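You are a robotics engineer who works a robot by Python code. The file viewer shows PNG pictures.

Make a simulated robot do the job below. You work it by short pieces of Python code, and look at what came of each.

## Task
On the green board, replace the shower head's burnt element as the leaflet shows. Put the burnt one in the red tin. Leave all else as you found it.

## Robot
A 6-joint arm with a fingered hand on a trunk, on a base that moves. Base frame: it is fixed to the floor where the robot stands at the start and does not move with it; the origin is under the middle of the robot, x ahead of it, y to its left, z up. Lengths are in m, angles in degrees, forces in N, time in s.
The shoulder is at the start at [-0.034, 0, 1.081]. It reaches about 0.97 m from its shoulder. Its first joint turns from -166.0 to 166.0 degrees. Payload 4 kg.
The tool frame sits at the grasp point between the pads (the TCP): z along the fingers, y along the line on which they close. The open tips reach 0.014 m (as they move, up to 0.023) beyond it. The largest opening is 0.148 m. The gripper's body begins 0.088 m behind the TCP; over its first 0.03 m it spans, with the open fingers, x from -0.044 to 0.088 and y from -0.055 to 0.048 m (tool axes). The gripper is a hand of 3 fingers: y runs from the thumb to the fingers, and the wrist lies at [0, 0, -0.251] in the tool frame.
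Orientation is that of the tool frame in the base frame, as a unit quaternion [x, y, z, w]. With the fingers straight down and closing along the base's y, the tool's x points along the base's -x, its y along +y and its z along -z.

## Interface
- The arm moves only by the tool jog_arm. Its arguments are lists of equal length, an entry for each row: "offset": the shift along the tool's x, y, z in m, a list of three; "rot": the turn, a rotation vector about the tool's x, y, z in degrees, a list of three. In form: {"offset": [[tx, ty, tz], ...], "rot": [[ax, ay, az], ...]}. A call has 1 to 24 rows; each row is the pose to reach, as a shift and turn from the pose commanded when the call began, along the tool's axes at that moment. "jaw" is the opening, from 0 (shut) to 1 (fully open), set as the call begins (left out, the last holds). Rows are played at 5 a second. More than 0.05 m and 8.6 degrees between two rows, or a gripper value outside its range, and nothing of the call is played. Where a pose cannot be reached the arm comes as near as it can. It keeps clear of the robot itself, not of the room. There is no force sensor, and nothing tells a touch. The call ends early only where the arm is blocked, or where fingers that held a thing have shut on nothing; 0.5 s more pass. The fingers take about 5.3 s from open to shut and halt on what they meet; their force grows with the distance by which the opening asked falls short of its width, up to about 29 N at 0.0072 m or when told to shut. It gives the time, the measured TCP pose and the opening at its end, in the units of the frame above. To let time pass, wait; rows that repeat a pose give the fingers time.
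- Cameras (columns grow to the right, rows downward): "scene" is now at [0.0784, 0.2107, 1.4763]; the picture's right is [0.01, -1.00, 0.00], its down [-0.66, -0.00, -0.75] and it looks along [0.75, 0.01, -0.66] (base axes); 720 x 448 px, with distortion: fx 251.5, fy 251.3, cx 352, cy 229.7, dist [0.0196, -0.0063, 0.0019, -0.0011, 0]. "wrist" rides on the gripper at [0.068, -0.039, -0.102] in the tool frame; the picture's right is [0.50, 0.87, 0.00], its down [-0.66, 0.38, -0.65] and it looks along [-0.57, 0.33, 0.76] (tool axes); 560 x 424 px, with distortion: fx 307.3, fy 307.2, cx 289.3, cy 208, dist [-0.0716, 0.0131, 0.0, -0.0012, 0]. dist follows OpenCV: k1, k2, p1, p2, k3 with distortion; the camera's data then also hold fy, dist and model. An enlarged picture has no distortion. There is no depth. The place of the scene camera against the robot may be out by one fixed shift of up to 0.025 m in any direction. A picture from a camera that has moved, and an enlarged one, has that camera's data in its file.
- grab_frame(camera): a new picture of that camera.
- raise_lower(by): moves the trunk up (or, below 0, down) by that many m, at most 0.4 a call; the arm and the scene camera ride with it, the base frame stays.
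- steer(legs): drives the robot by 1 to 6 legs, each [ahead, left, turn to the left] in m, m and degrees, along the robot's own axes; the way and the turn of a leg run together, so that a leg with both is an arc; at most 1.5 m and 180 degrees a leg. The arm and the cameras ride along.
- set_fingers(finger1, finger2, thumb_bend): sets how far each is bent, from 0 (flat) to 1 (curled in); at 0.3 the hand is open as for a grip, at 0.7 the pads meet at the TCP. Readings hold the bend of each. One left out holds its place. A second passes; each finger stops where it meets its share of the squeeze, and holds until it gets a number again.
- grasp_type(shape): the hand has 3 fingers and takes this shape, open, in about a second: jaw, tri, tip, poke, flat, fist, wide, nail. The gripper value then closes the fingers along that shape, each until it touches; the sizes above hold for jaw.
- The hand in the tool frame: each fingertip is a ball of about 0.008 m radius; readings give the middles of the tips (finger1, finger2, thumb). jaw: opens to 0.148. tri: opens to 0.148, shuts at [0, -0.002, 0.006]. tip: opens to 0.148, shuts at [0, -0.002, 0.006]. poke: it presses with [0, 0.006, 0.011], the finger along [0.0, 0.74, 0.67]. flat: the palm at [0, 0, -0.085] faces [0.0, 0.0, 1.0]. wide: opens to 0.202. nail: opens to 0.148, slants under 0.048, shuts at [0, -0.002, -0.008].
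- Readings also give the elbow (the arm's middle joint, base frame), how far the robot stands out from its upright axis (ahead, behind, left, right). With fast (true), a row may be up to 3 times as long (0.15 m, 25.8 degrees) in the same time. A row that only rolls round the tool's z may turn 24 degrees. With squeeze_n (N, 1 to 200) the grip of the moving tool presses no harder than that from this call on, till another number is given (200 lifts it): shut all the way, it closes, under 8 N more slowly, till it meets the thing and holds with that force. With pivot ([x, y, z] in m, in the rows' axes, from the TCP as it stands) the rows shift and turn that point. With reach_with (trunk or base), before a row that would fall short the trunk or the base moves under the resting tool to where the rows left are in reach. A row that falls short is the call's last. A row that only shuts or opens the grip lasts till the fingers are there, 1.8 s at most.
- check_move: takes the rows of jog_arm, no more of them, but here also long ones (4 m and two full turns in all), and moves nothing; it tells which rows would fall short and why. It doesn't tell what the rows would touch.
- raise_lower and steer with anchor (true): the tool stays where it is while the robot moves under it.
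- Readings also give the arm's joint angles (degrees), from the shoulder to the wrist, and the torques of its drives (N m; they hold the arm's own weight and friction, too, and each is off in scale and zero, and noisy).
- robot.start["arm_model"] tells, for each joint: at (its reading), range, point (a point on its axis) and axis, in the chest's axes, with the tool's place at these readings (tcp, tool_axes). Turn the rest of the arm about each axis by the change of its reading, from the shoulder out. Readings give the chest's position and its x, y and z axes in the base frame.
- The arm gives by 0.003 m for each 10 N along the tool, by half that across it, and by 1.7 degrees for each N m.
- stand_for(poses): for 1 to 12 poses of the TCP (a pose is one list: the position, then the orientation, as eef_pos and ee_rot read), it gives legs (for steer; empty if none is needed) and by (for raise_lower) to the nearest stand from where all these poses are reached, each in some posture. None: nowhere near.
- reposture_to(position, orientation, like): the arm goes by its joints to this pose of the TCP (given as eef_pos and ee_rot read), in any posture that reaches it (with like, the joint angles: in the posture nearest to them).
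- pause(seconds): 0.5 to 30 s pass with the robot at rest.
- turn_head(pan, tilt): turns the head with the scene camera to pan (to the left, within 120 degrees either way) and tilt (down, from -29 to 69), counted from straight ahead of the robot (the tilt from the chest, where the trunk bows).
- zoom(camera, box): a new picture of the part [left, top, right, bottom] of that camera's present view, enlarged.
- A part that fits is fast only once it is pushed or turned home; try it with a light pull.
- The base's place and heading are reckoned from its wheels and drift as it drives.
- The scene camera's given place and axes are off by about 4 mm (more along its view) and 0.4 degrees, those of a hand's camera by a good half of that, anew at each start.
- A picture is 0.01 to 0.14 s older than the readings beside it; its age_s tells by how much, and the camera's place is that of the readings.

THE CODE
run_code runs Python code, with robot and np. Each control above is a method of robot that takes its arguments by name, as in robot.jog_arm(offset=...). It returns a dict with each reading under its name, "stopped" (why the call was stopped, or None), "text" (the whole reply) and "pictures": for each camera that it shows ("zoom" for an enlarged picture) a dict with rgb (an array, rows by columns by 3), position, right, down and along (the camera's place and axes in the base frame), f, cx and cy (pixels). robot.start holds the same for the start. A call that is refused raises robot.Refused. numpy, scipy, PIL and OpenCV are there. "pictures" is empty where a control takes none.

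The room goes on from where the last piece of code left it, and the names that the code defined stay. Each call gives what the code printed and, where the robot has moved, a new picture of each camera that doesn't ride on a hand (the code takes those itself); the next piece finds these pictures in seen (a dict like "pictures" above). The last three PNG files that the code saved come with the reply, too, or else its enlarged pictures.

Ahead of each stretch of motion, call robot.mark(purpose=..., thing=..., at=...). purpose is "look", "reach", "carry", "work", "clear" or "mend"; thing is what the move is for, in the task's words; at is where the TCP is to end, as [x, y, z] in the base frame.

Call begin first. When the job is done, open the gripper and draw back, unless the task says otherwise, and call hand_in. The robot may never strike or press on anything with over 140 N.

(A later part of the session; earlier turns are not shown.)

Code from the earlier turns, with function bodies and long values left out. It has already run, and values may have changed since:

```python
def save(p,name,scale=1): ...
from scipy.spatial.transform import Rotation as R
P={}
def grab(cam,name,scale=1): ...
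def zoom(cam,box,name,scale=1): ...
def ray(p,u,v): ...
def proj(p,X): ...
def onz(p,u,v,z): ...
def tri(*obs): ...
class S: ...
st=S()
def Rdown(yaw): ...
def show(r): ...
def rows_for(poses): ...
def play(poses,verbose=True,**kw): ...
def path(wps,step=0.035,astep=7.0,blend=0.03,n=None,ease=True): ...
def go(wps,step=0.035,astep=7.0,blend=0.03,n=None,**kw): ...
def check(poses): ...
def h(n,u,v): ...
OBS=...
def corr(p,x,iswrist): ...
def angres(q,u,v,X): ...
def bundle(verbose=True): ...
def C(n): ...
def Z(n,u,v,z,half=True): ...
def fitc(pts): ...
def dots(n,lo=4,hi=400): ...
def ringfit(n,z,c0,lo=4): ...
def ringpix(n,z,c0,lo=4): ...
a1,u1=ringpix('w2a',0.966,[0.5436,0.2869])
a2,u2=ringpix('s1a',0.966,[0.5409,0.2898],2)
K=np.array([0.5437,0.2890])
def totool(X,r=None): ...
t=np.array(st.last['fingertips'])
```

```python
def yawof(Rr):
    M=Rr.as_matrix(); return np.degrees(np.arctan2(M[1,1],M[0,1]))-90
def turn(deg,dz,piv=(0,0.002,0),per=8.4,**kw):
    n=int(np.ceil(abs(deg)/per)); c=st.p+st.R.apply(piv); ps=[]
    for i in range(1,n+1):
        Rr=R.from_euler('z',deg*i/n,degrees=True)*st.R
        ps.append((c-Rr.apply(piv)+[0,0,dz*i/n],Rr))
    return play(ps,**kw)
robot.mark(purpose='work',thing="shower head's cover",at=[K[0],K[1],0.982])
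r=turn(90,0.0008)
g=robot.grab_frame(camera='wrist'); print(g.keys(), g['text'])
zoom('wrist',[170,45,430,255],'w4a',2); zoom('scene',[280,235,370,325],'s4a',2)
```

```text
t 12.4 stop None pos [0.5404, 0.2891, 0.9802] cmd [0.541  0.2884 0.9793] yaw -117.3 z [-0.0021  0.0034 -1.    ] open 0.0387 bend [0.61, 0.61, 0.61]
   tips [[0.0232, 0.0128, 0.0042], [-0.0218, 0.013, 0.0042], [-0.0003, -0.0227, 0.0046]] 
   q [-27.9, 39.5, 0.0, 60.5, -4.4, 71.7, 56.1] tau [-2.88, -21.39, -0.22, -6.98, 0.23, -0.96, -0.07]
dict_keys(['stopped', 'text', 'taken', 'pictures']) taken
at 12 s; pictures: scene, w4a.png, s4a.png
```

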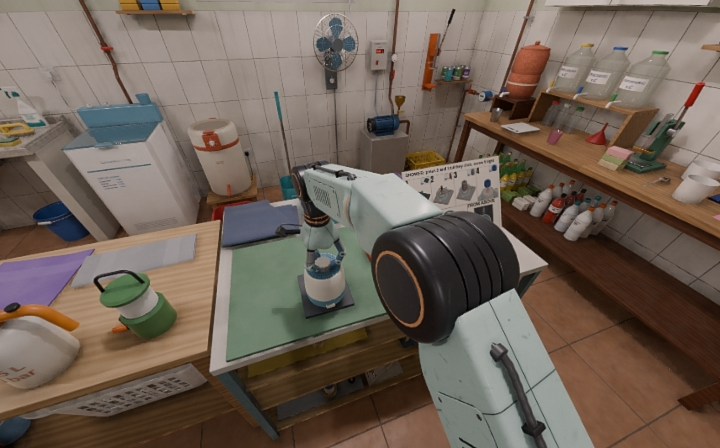

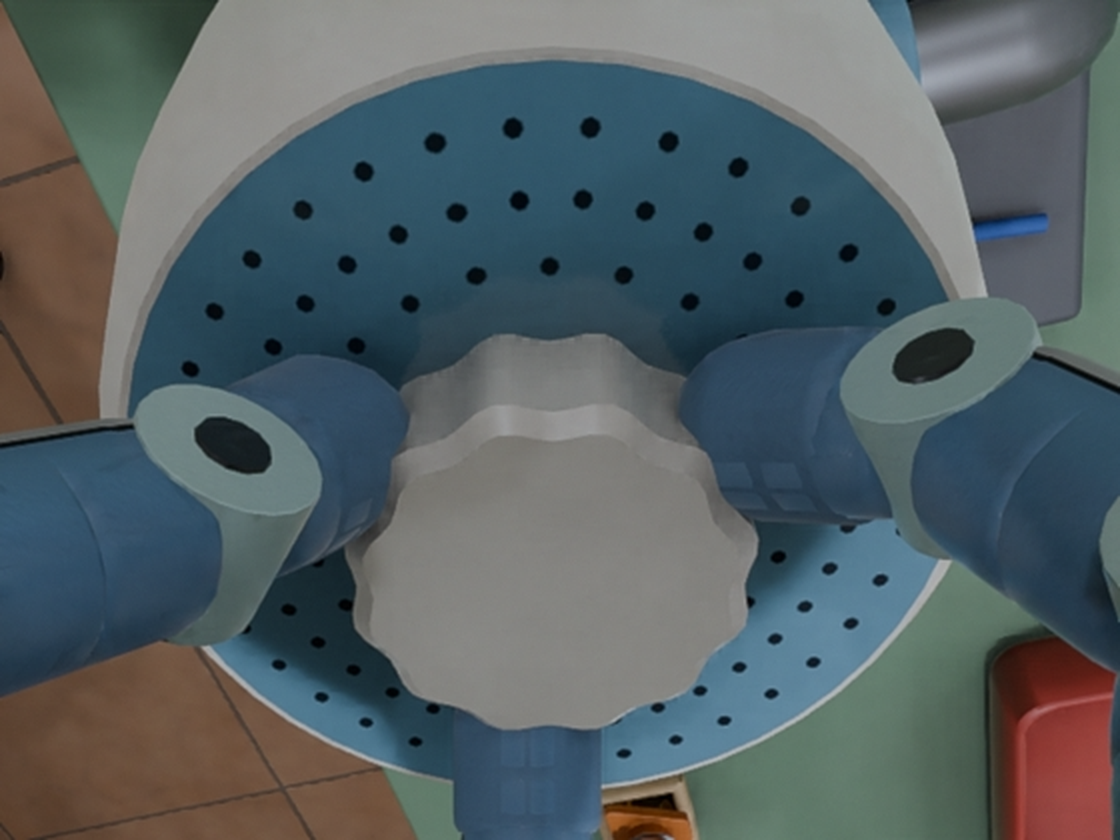

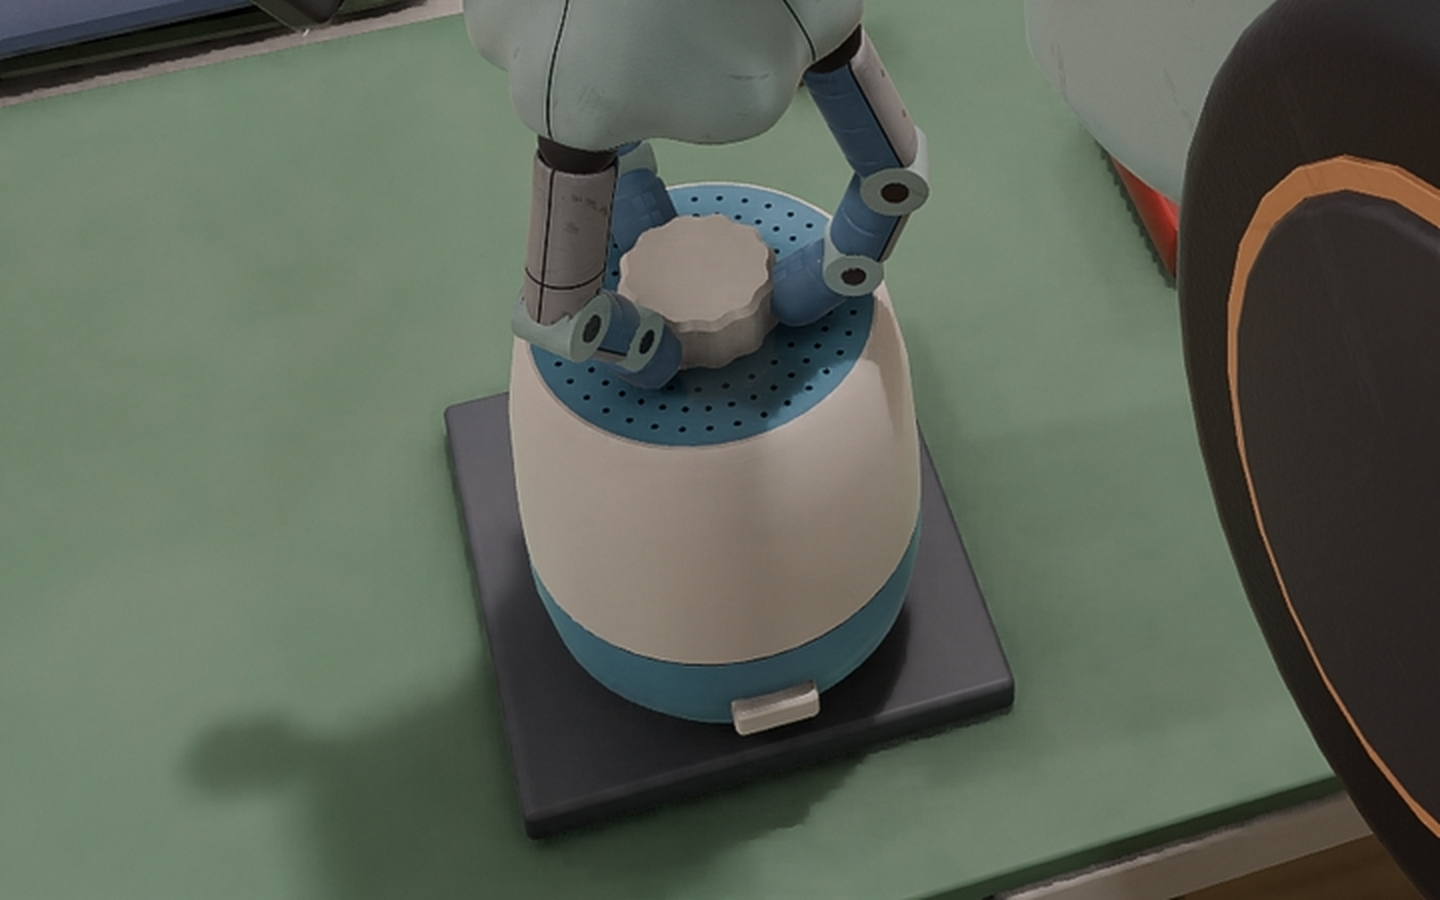

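```python
grab('wrist','w4',2)
RD={}
RD['w4']=st.last
def turn(deg,dz,piv=(0,0.002,0),per=8.4,dxy=(0,0),**kw):
    n=int(np.ceil(abs(deg)/per)); c=st.p+st.R.apply(piv); ps=[]
    for i in range(1,n+1):
        Rr=R.from_euler('z',deg*i/n,degrees=True)*st.R; k=min(1,i/3)
        ps.append((c-Rr.apply(piv)+[dxy[0]*k,dxy[1]*k,dz*i/n],Rr))
    if per>8.5: kw['fast']=True
    return play(ps,**kw)
r=turn(216,0.0026,per=12,dxy=(-0.0007,0.0006))
grab('wrist','w5',2); RD['w5']=st.last
zoom('wrist',[170,45,430,255],'w5a',2); zoom('scene',[280,235,370,325],'s5a',2)
```

```text
t 16.3 stop None pos [0.5443, 0.2885, 0.9832] cmd [0.5441 0.2884 0.9819] yaw -260.9 z [ 0. -0. -1.] open 0.0387 bend [0.61, 0.61, 0.61]
   tips [[0.0237, 0.0118, 0.005], [-0.0218, 0.013, 0.0042], [0.0003, -0.0232, 0.0055]] 
   q [-27.9, 39.9, 0.0, 59.2, -4.6, 72.4, -160.1] tau [-2.83, -22.17, -0.22, -6.11, 0.44, -0.37, -0.03]
at 16 s; pictures: scene, w5.png, w5a.png, s5a.png
```

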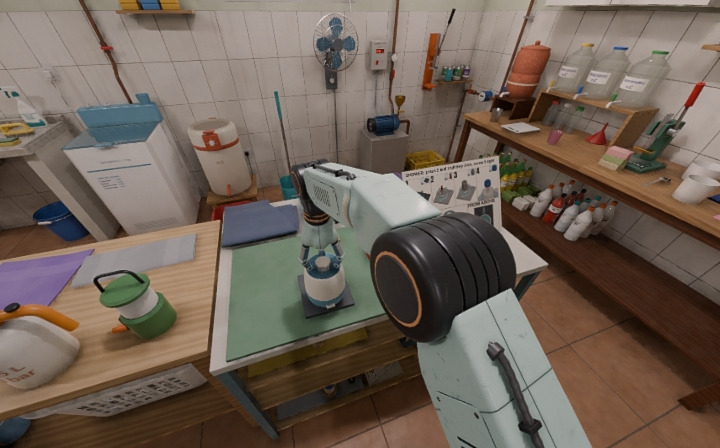

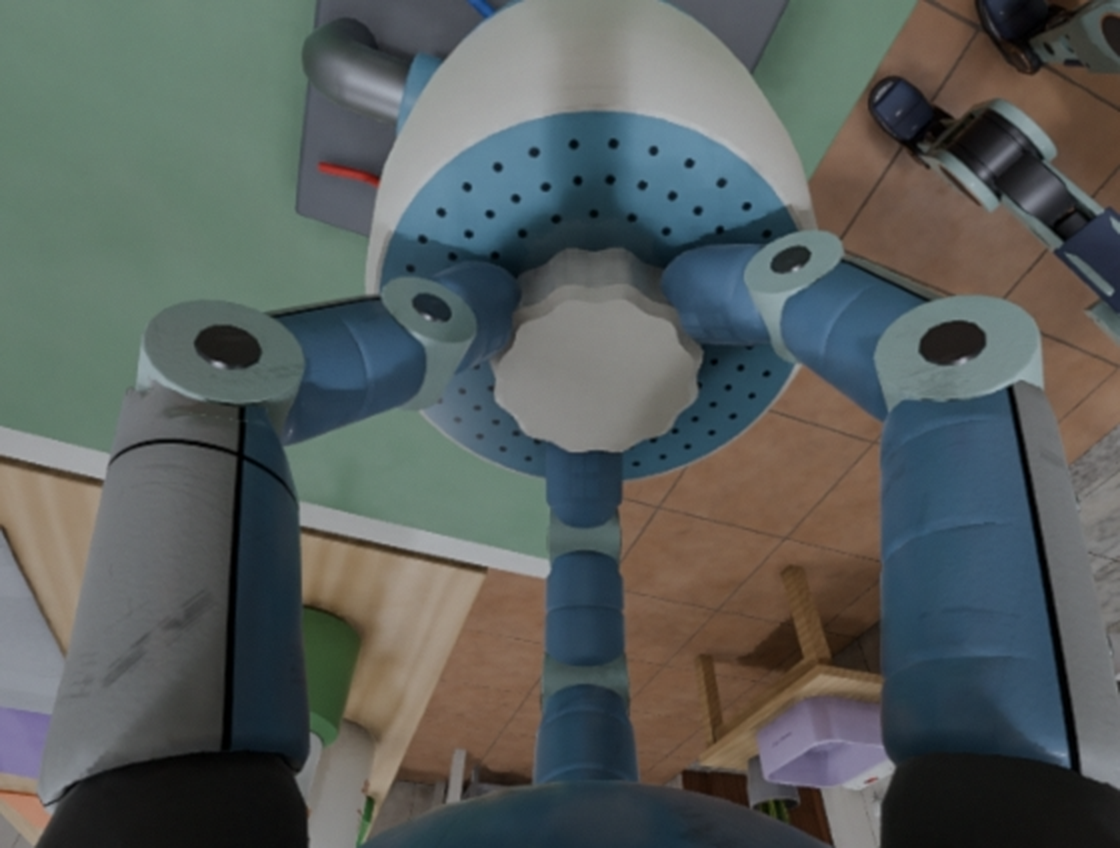

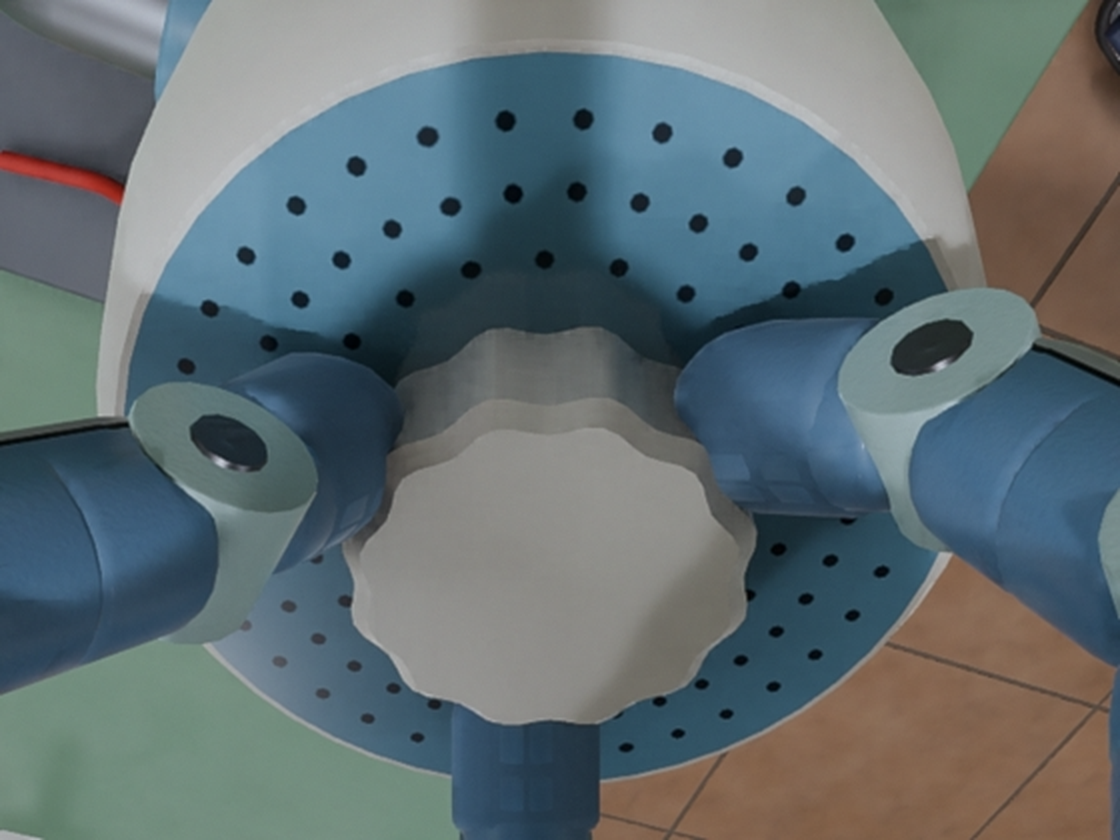

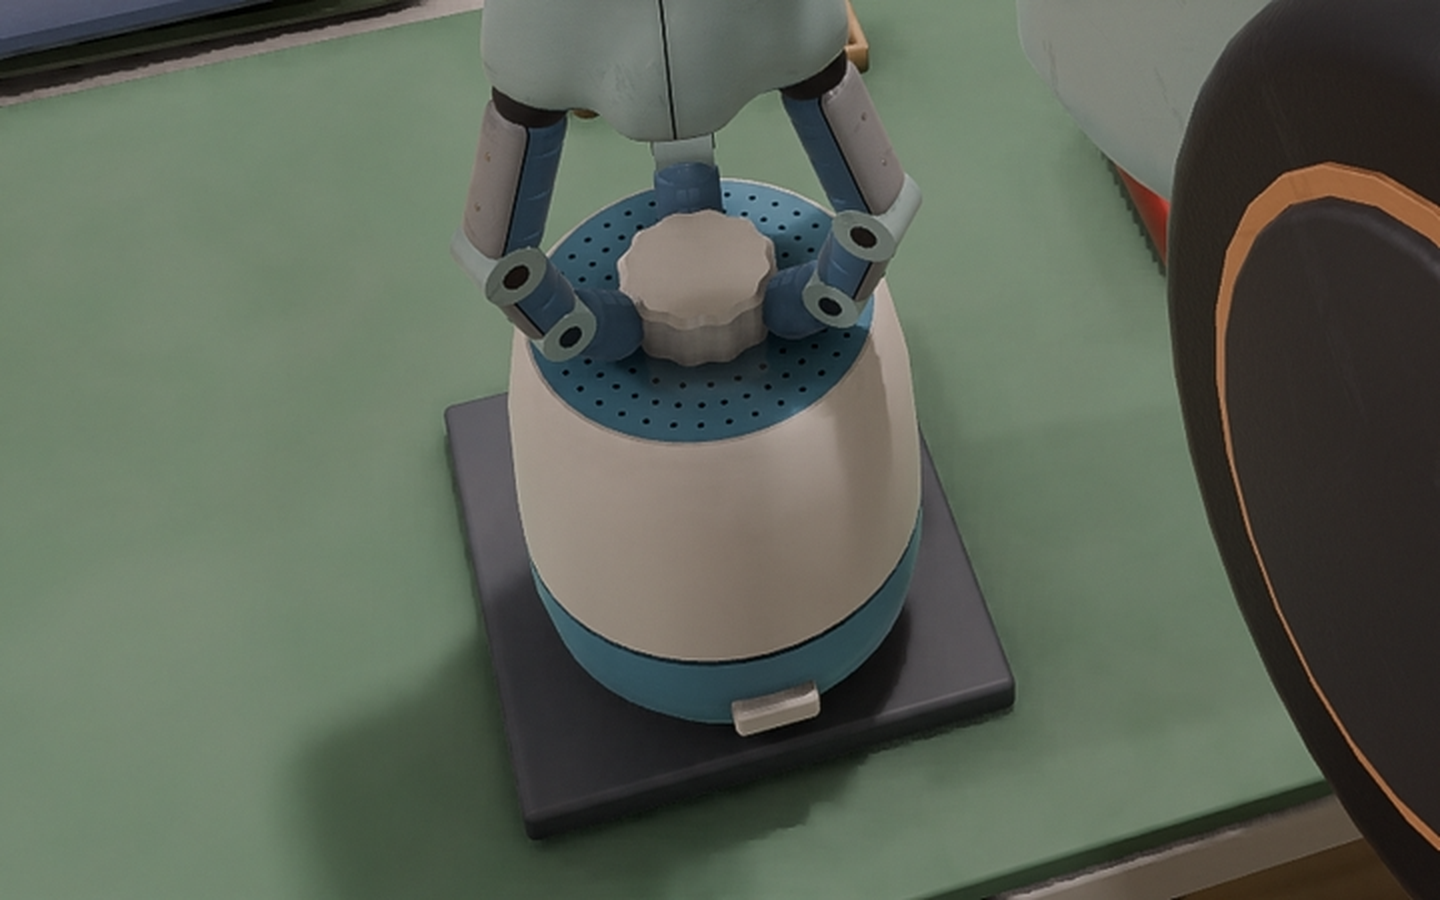

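```python
r=play([(st.p+[0,0,0.0015],st.R),(st.p+[0,0,0.003],st.R)])
zoom('scene',[280,235,370,325],'s6a',2)
def prof(n,u,v0,v1): return P[n]['rgb'][v0:v1,u-3:u+4].astype(float).mean(1)[:,0].round().astype(int)
for n in ('s3a','s4a','s5a','s6a'): print(n,prof(n,355,322,338))
```

```text
t 17.0 stop None pos [0.5439, 0.2885, 0.9835] cmd [0.5441 0.2884 0.9849] yaw -260.9 z [ 0. -0. -1.] open 0.0385 bend [0.61, 0.61, 0.61]
   tips [[0.0237, 0.0118, 0.005], [-0.0214, 0.0119, 0.0042], [0.0003, -0.0232, 0.0055]] 
   q [-27.9, 39.8, 0.0, 59.4, -4.7, 72.3, -160.0] tau [-3.1, -26.6, -0.12, -7.56, 0.26, 0.53, 0.0]
s3a [126 125 125 125 125 125 126 126 125 127 111  56  48  47  46  46]
s4a [125 125 125 125 126 126 125 125 129 121  42  51  48  46  46  45]
s5a [125 125 125 125 125 125 123 136  78  19  17  42  50  45  45  45]
s6a [125 126 125 125 125 126 124 136  86  19  11  40  52  45  46  46]
at 17 s; pictures: scene, s6a.png
```

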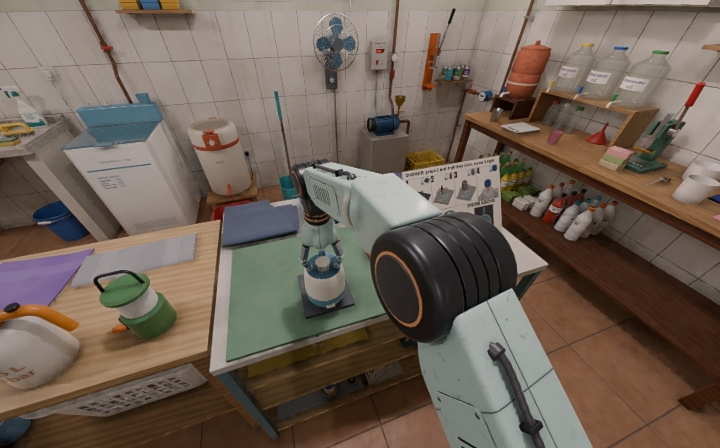

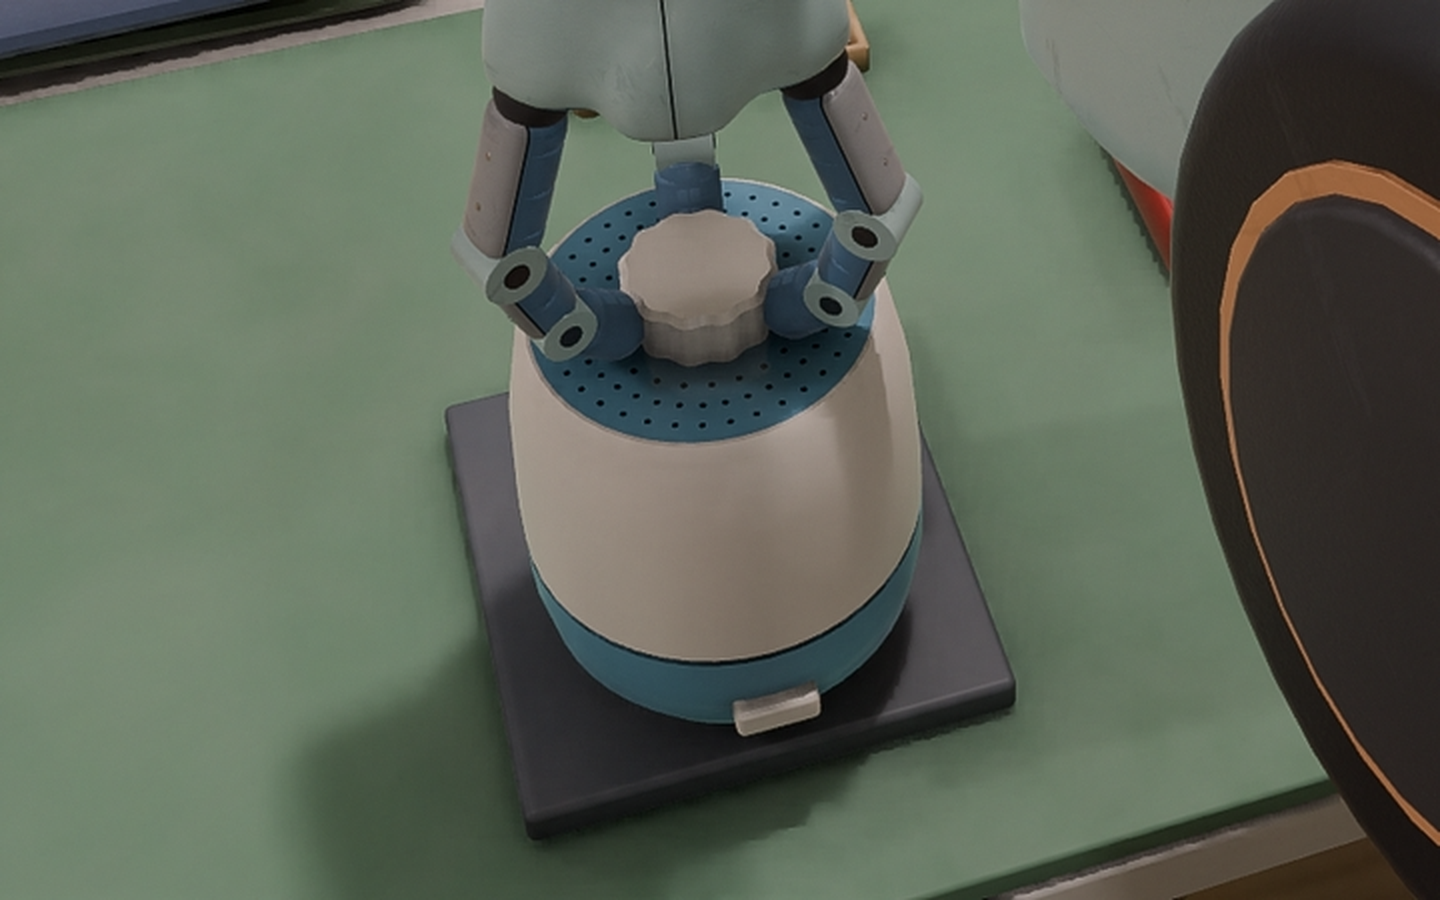

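```python
c=st.p+st.R.apply([0,0.002,0]); print(c)
KC=np.array([0.5424,0.2881])   # knob axis in commanded coordinates
r=play([(st.p-[0,0,0.003],st.R)]*3,jaw=0.39)
assert r['opening']>0.052
r=turn(-300,-0.0008,piv=(0,0.001,0),per=20)
r=play([(st.p,st.R)],jaw=0.0)
grab('wrist','w7',2); RD['w7']=st.last
zoom('wrist',[170,45,430,255],'w7a',2); zoom('scene',[280,235,370,325],'s7a',2)
print(fitc(np.array(r['fingertips'])))
```

```text
[0.5421 0.2881 0.9849]
t 18.1 stop None pos [0.5435, 0.2885, 0.983] cmd [0.5441 0.2884 0.9819] yaw -260.9 z [ 0. -0. -1.] open 0.0627 bend [0.54, 0.55, 0.53]
   tips [[0.0336, 0.0193, 0.0047], [-0.0315, 0.0179, 0.0047], [0.0002, -0.0397, 0.0056]] 
   q [-27.9, 39.8, 0.0, 59.3, -4.6, 72.4, -160.0] tau [-1.5, -21.66, -0.26, -5.9, -0.08, 0.18, -0.03]
STOPPED: t: 19.4
eef_pos: [0.5432, 0.2881, 0.9855]
ee_rot: [-0.553, 0.833, 0.0, 0.0]
opening: 0.0618
shape: jaw
bend: [0.52, 0.51, 0.54]
fingertips: [[0.0346, 0.0212, 0.0075], [-0.0372, 0.0203, 0.0072], [0.0004, -0.0386, 0.0062]]
joint angles: [-27.9, 39.8, 0.0, 59.2, -4.6, 72.7, -128.3]
joint torques: [-1.82, -21.95, -0.2, -6.08, 0.02, 0.11, -0.07]
elbow: [0.2438, 0.1265, 1.2996]
joints allow a turn about the tool's z of: [300.0, -40.0]
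trunk travel left (down, up): [-0.233, 0.084]
robot x, y, heading: [-0.0023, 0.0012, -0.1]
stands out: [0.617, 0.3, 0.363, 0.26]
chest position: [-0.0626, 0.0007, 1.0857]
chest axes: [[0.9864, 0.0, -0.1644], [0.0, 1.0, 0.0001], [0.1644, -0.0001, 0.9864]]
head pan, tilt: [0.4, 41.3]
stopped in row 2: the held thing left the tool; the commanded pose is now the measured one
t 19.4 stop stopped in row 2: the held thing left the tool; the commanded pose is now the measured one pos [0.5432, 0.2881, 0.9855] cmd [0.5432 0.2881 0.9855] yaw 67.2 z [ 0.  0. -1.] open 0.0618 bend [0.52, 0.51, 0.54]
   tips [[0.0346, 0.0212, 0.0075], [-0.0372, 0.0203, 0.0072], [0.0004, -0.0386, 0.0062]] 
   q [-27.9, 39.8, 0.0, 59.2, -4.6, 72.7, -128.3] tau [-1.82, -21.95, -0.2, -6.08, 0.02, 0.11, -0.07]
t 21.1 stop None pos [0.5448, 0.2882, 0.983] cmd [0.5432 0.2881 0.9855] yaw 67.3 z [ 0.  0. -1.] open 0.0363 bend [0.6, 0.61, 0.61]
   tips [[0.0242, 0.0139, 0.0056], [-0.0218, 0.012, 0.005], [0.0, -0.0237, 0.0049]] 
   q [-27.9, 39.9, 0.0, 59.2, -4.7, 72.6, -128.3] tau [-2.39, -23.51, -0.11, -6.75, 0.1, 0.55, 0.01]
(array([0.0017, 0.0018]), np.float64(0.02557344707243903), np.float64(6.938893903907228e-18))
at 21 s; pictures: scene, w7.png, w7a.png, s7a.png
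```

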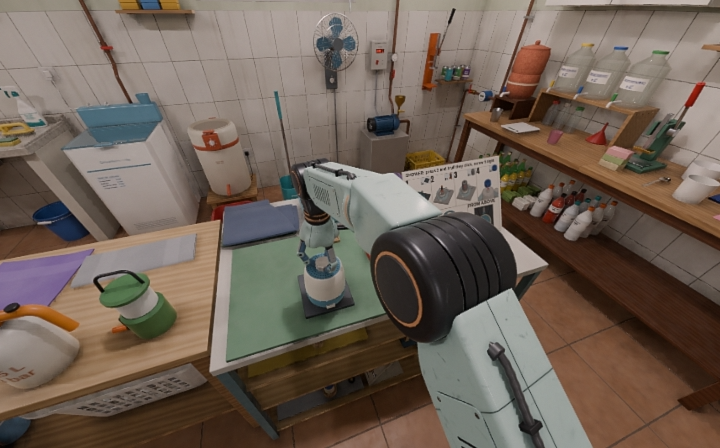

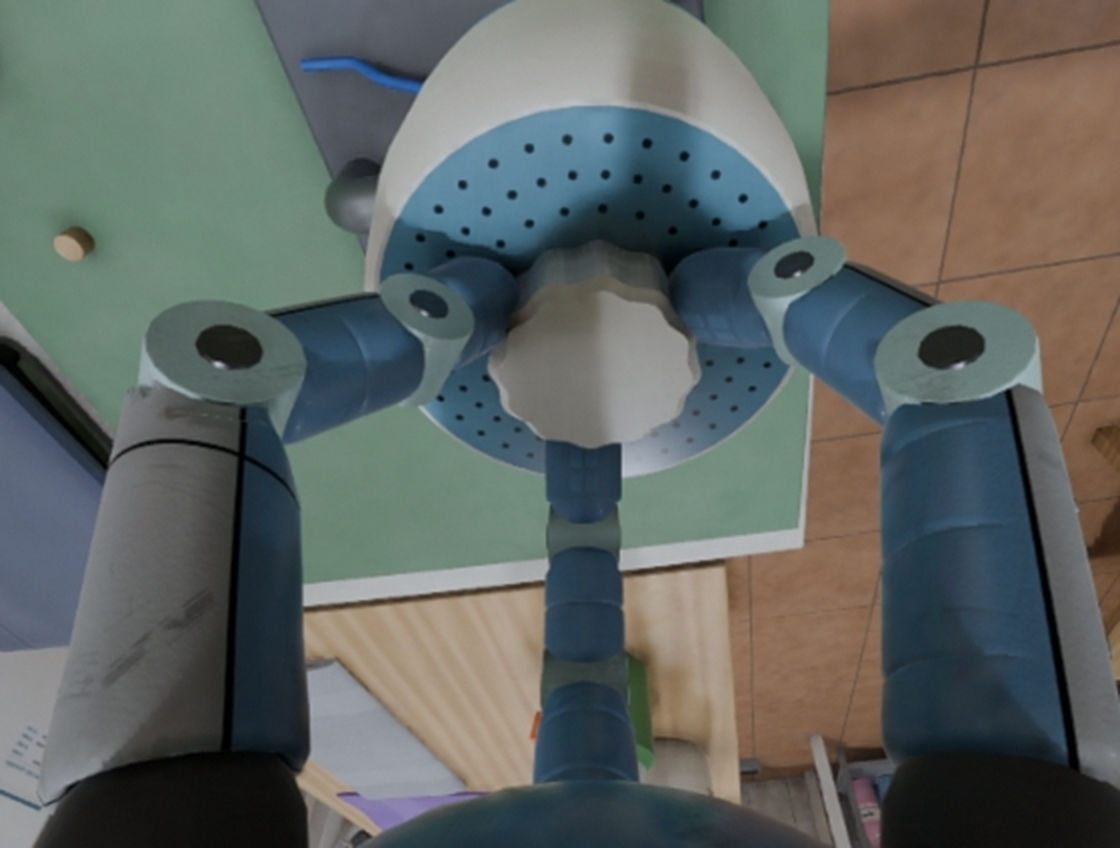

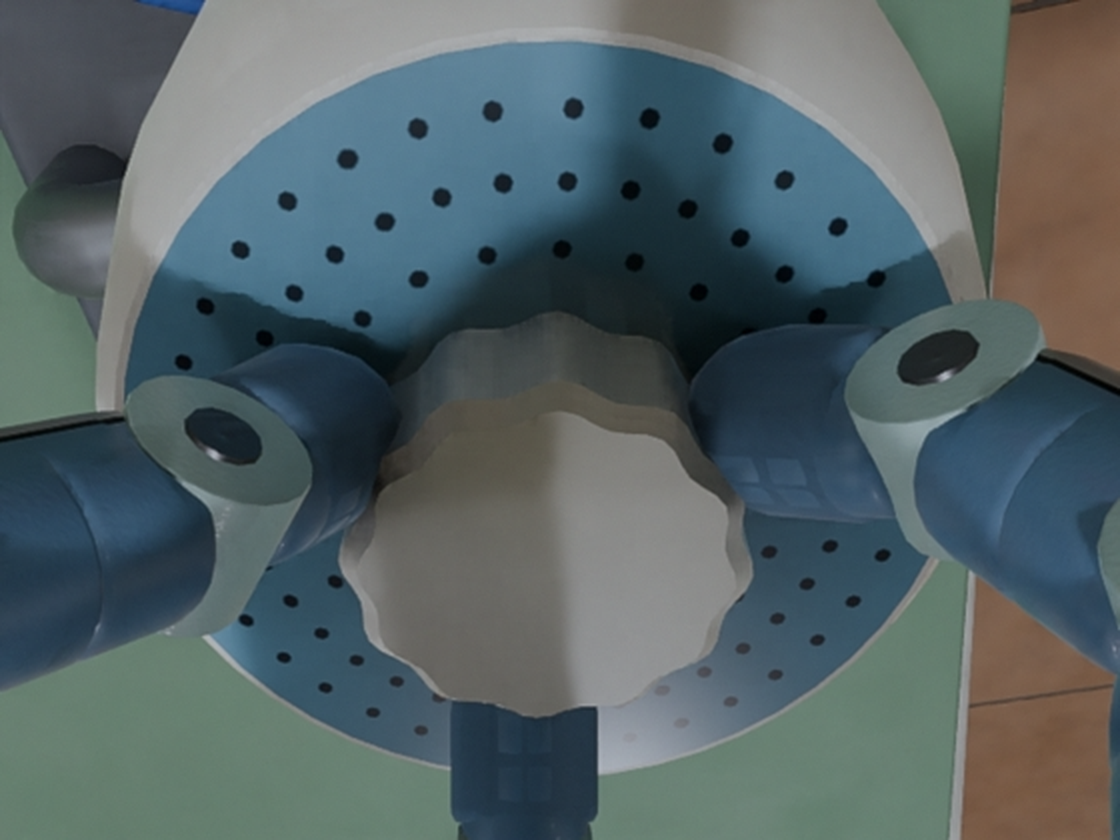

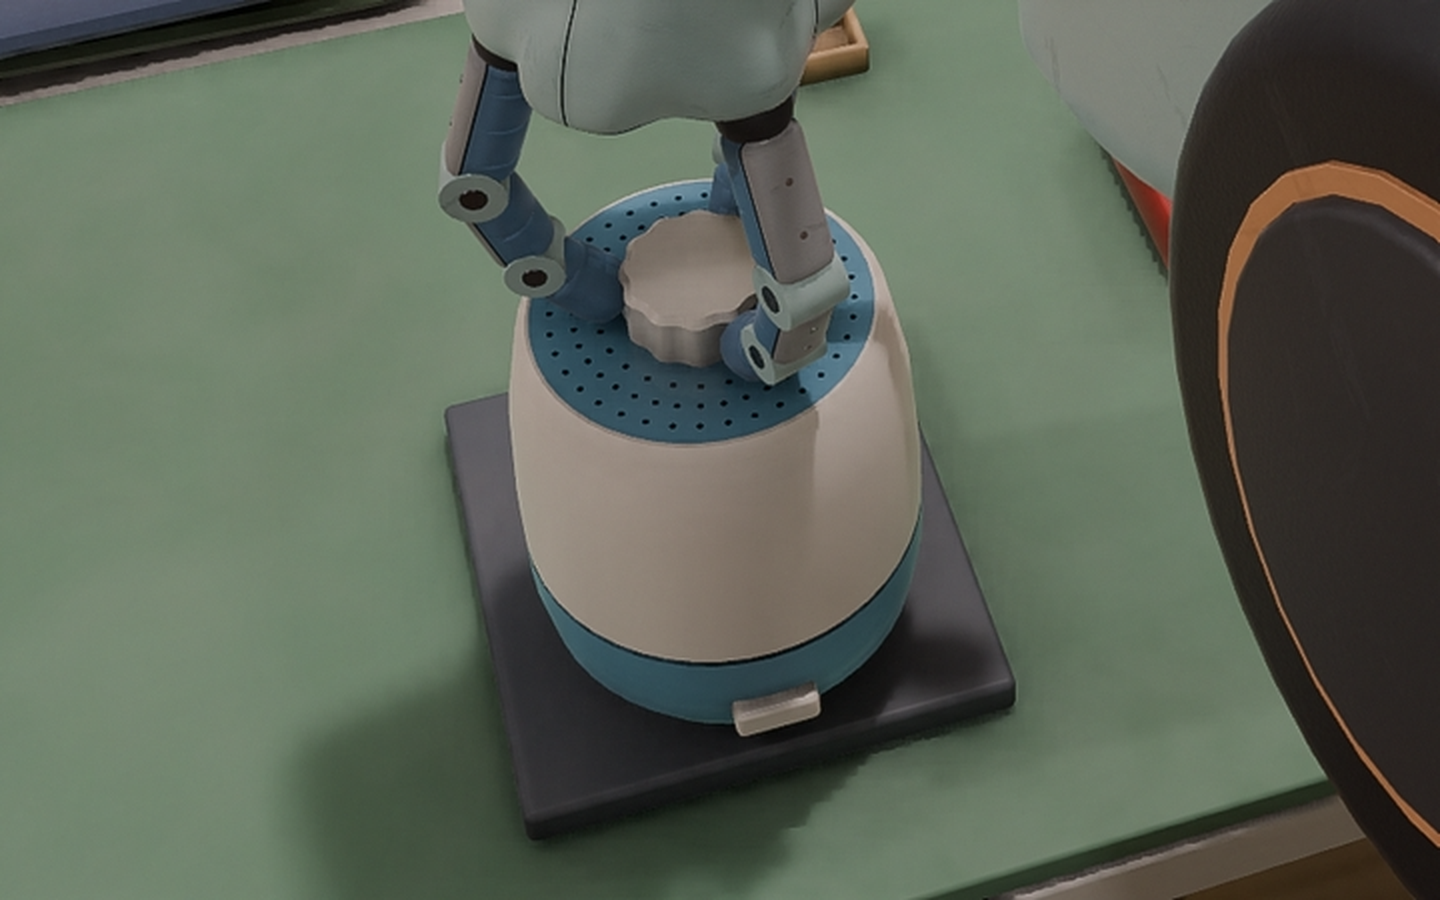

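```python
class Stop(Exception): pass
def play(poses,verbose=True,**kw):
    off,rot=rows_for(poses)
    r=robot.jog_arm(offset=off,rot=rot,**kw)
    st.last=r
    if r['stopped']:
        st.p=np.array(r['eef_pos']); st.R=R.from_quat(r['ee_rot']); show(r); raise Stop(r['stopped'])
    st.p=np.array(poses[-1][0],float); st.R=poses[-1][1]
    LOG.append((st.p.copy(),st.R,r))
    if verbose: show(r)
    return r
LOG=[]
robot.mark(purpose='mend',thing="shower head's cover",at=[K[0],K[1],0.987])
p0=st.p.copy()
r=play([(p0,st.R),(p0+[0,0,0.001],st.R),(p0+[0,0,0.002],st.R),(p0+[0,0,0.003],st.R)],jaw=0.39)
assert r['opening']>0.052
robot.mark(purpose='work',thing="shower head's cover",at=[K[0],K[1],0.989])
p0=st.p.copy(); p1=np.array([0.5428,0.2890,0.9862])
r=play([(p0+(p1-p0)*(i/15)**2,Rdown(67.2-285*i/15)) for i in range(1,16)],fast=True,jaw=0.39)
r=play([(st.p,st.R)],jaw=0.0)
grab('wrist','w8',2); RD['w8']=st.last
zoom('wrist',[170,45,430,255],'w8a',2); zoom('scene',[280,235,370,325],'s8a',2)
print(fitc(np.array(r['fingertips'])))
```

```text
t 23.2 stop None pos [0.5438, 0.2885, 0.9862] cmd [0.5432 0.2881 0.9885] yaw 67.3 z [ 0.0011 -0.0017 -1.    ] open 0.0583 bend [0.54, 0.55, 0.54]
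   tips [[0.0325, 0.018, 0.0062], [-0.0321, 0.0176, 0.006], [0.0009, -0.0378, 0.0058]] 
   q [-27.9, 39.6, 0.0, 59.1, -4.6, 72.9, -128.3] tau [-1.87, -23.72, -0.22, -6.97, -0.02, 0.04, -0.02]
t 26.7 stop None pos [0.5453, 0.2898, 0.9848] cmd [0.5428 0.289  0.9862] yaw -217.8 z [-0.0006 -0.0019 -1.    ] open 0.0582 bend [0.54, 0.55, 0.54]
   tips [[0.0325, 0.018, 0.0062], [-0.0321, 0.0176, 0.006], [0.0009, -0.0378, 0.0058]] 
   q [-28.0, 40.0, 0.0, 58.8, -4.7, 73.1, 156.8] tau [-1.59, -24.22, -0.12, -6.64, 0.0, 0.01, -0.05]
t 28.0 stop None pos [0.5435, 0.2893, 0.9846] cmd [0.5428 0.289  0.9862] yaw -217.6 z [-0.0025 -0.0012 -1.    ] open 0.0359 bend [0.61, 0.61, 0.61]
   tips [[0.021, 0.0132, 0.0054], [-0.0229, 0.0129, 0.0045], [0.0004, -0.0229, 0.0062]] 
   q [-28.0, 40.0, 0.0, 58.8, -4.7, 73.0, 156.6] tau [-1.96, -24.42, -0.21, -7.09, -0.06, 0.23, 0.01]
(array([-0.0009,  0.0018]), np.float64(0.024686706096184275), np.float64(1.0408340855860843e-17))
at 28 s; pictures: scene, w8.png, w8a.png, s8a.png
```

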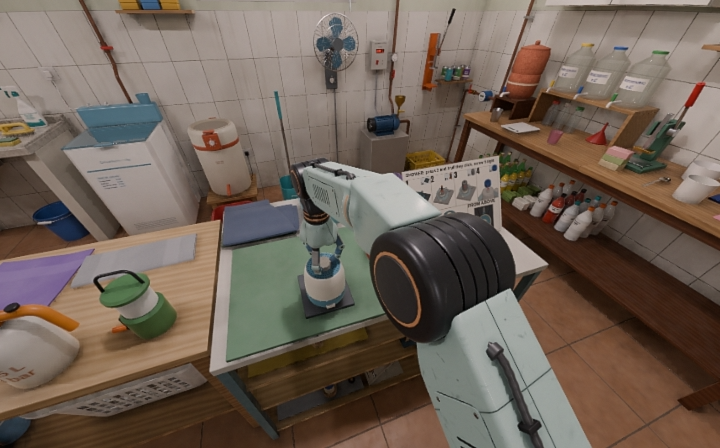

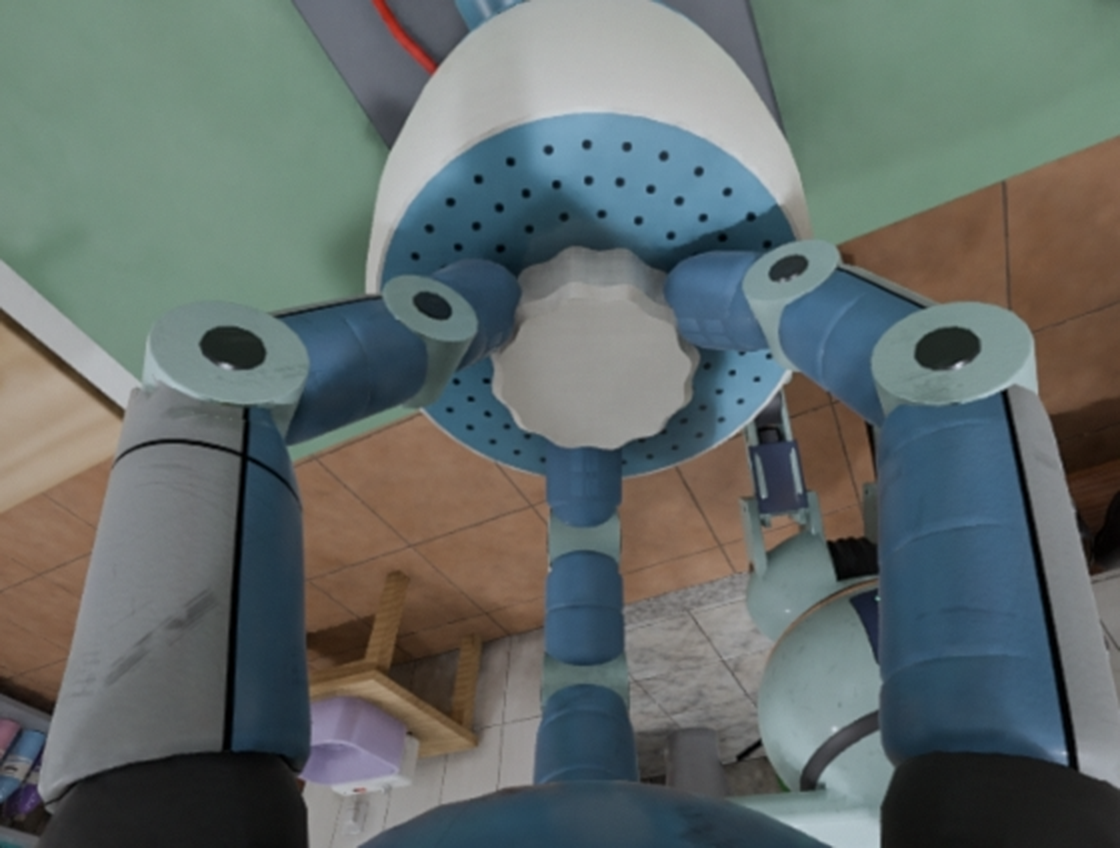

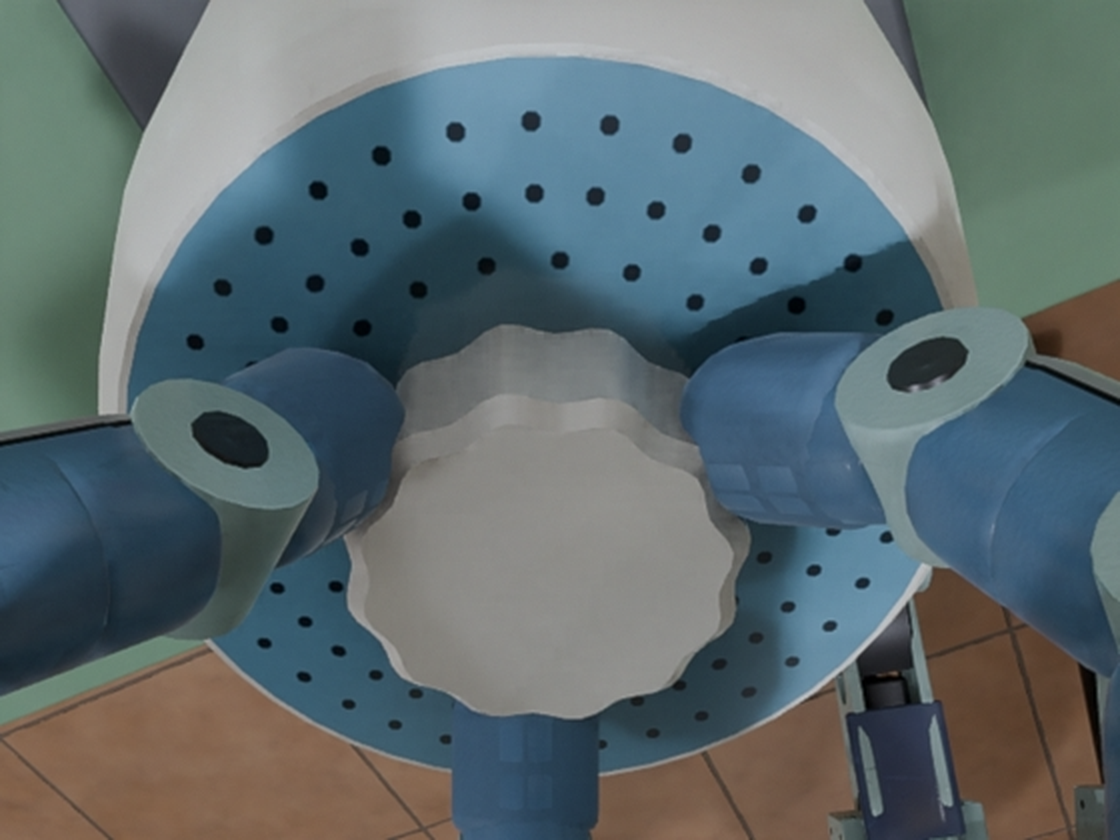

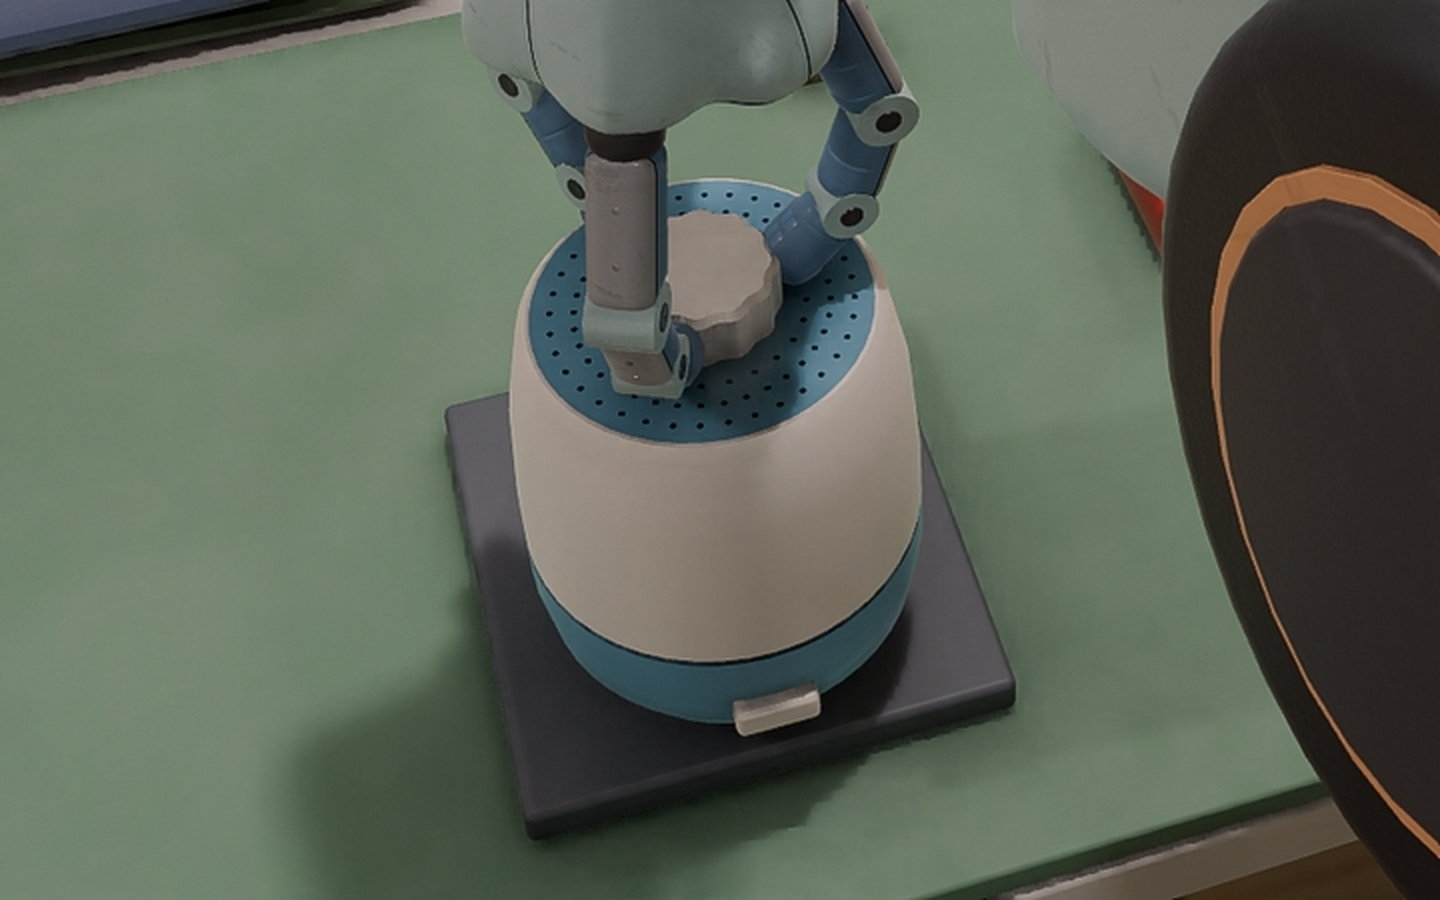

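```python
st.p=st.p+np.array([0.0012,0.0005,-0.0018]); LOG=[]
r=turn(315,0.0026+0.002,piv=(0,0.0012,0),per=14,dxy=(-0.0003,0))
grab('wrist','w9',2); RD['w9']=st.last
zoom('wrist',[170,45,430,255],'w9a',2); zoom('scene',[280,235,370,325],'s9a',2)
for n in ('s3a','s5a','s8a','s9a'): print(n,prof(n,355,320,338))
```

```text
t 33.2 stop None pos [0.5452, 0.2868, 0.9868] cmd [0.5442 0.2887 0.989 ] yaw -262.3 z [ 0.0015 -0.0013 -1.    ] open 0.0359 bend [0.61, 0.61, 0.61]
   tips [[0.023, 0.0125, 0.0059], [-0.0221, 0.0122, 0.0057], [0.0004, -0.0229, 0.0062]] 
   q [-28.0, 39.6, 0.0, 59.0, -4.8, 72.9, -158.6] tau [-4.28, -28.63, -0.24, -9.01, 0.63, 0.0, -0.09]
s3a [126 126 126 125 125 125 125 125 126 126 125 127 111  56  48  47  46  46]
s5a [125 125 125 125 125 125 125 125 123 136  78  19  17  42  50  45  45  45]
s8a [126 125 125 125 126 125 125 124 124 131 109  27  10  40  53  45  45  46]
s9a [125 124 125 125 125 124 124 134  80  13  17  12   5  29  53  45  46  45]
at 33 s; pictures: scene, w9.png, w9a.png, s9a.png
```

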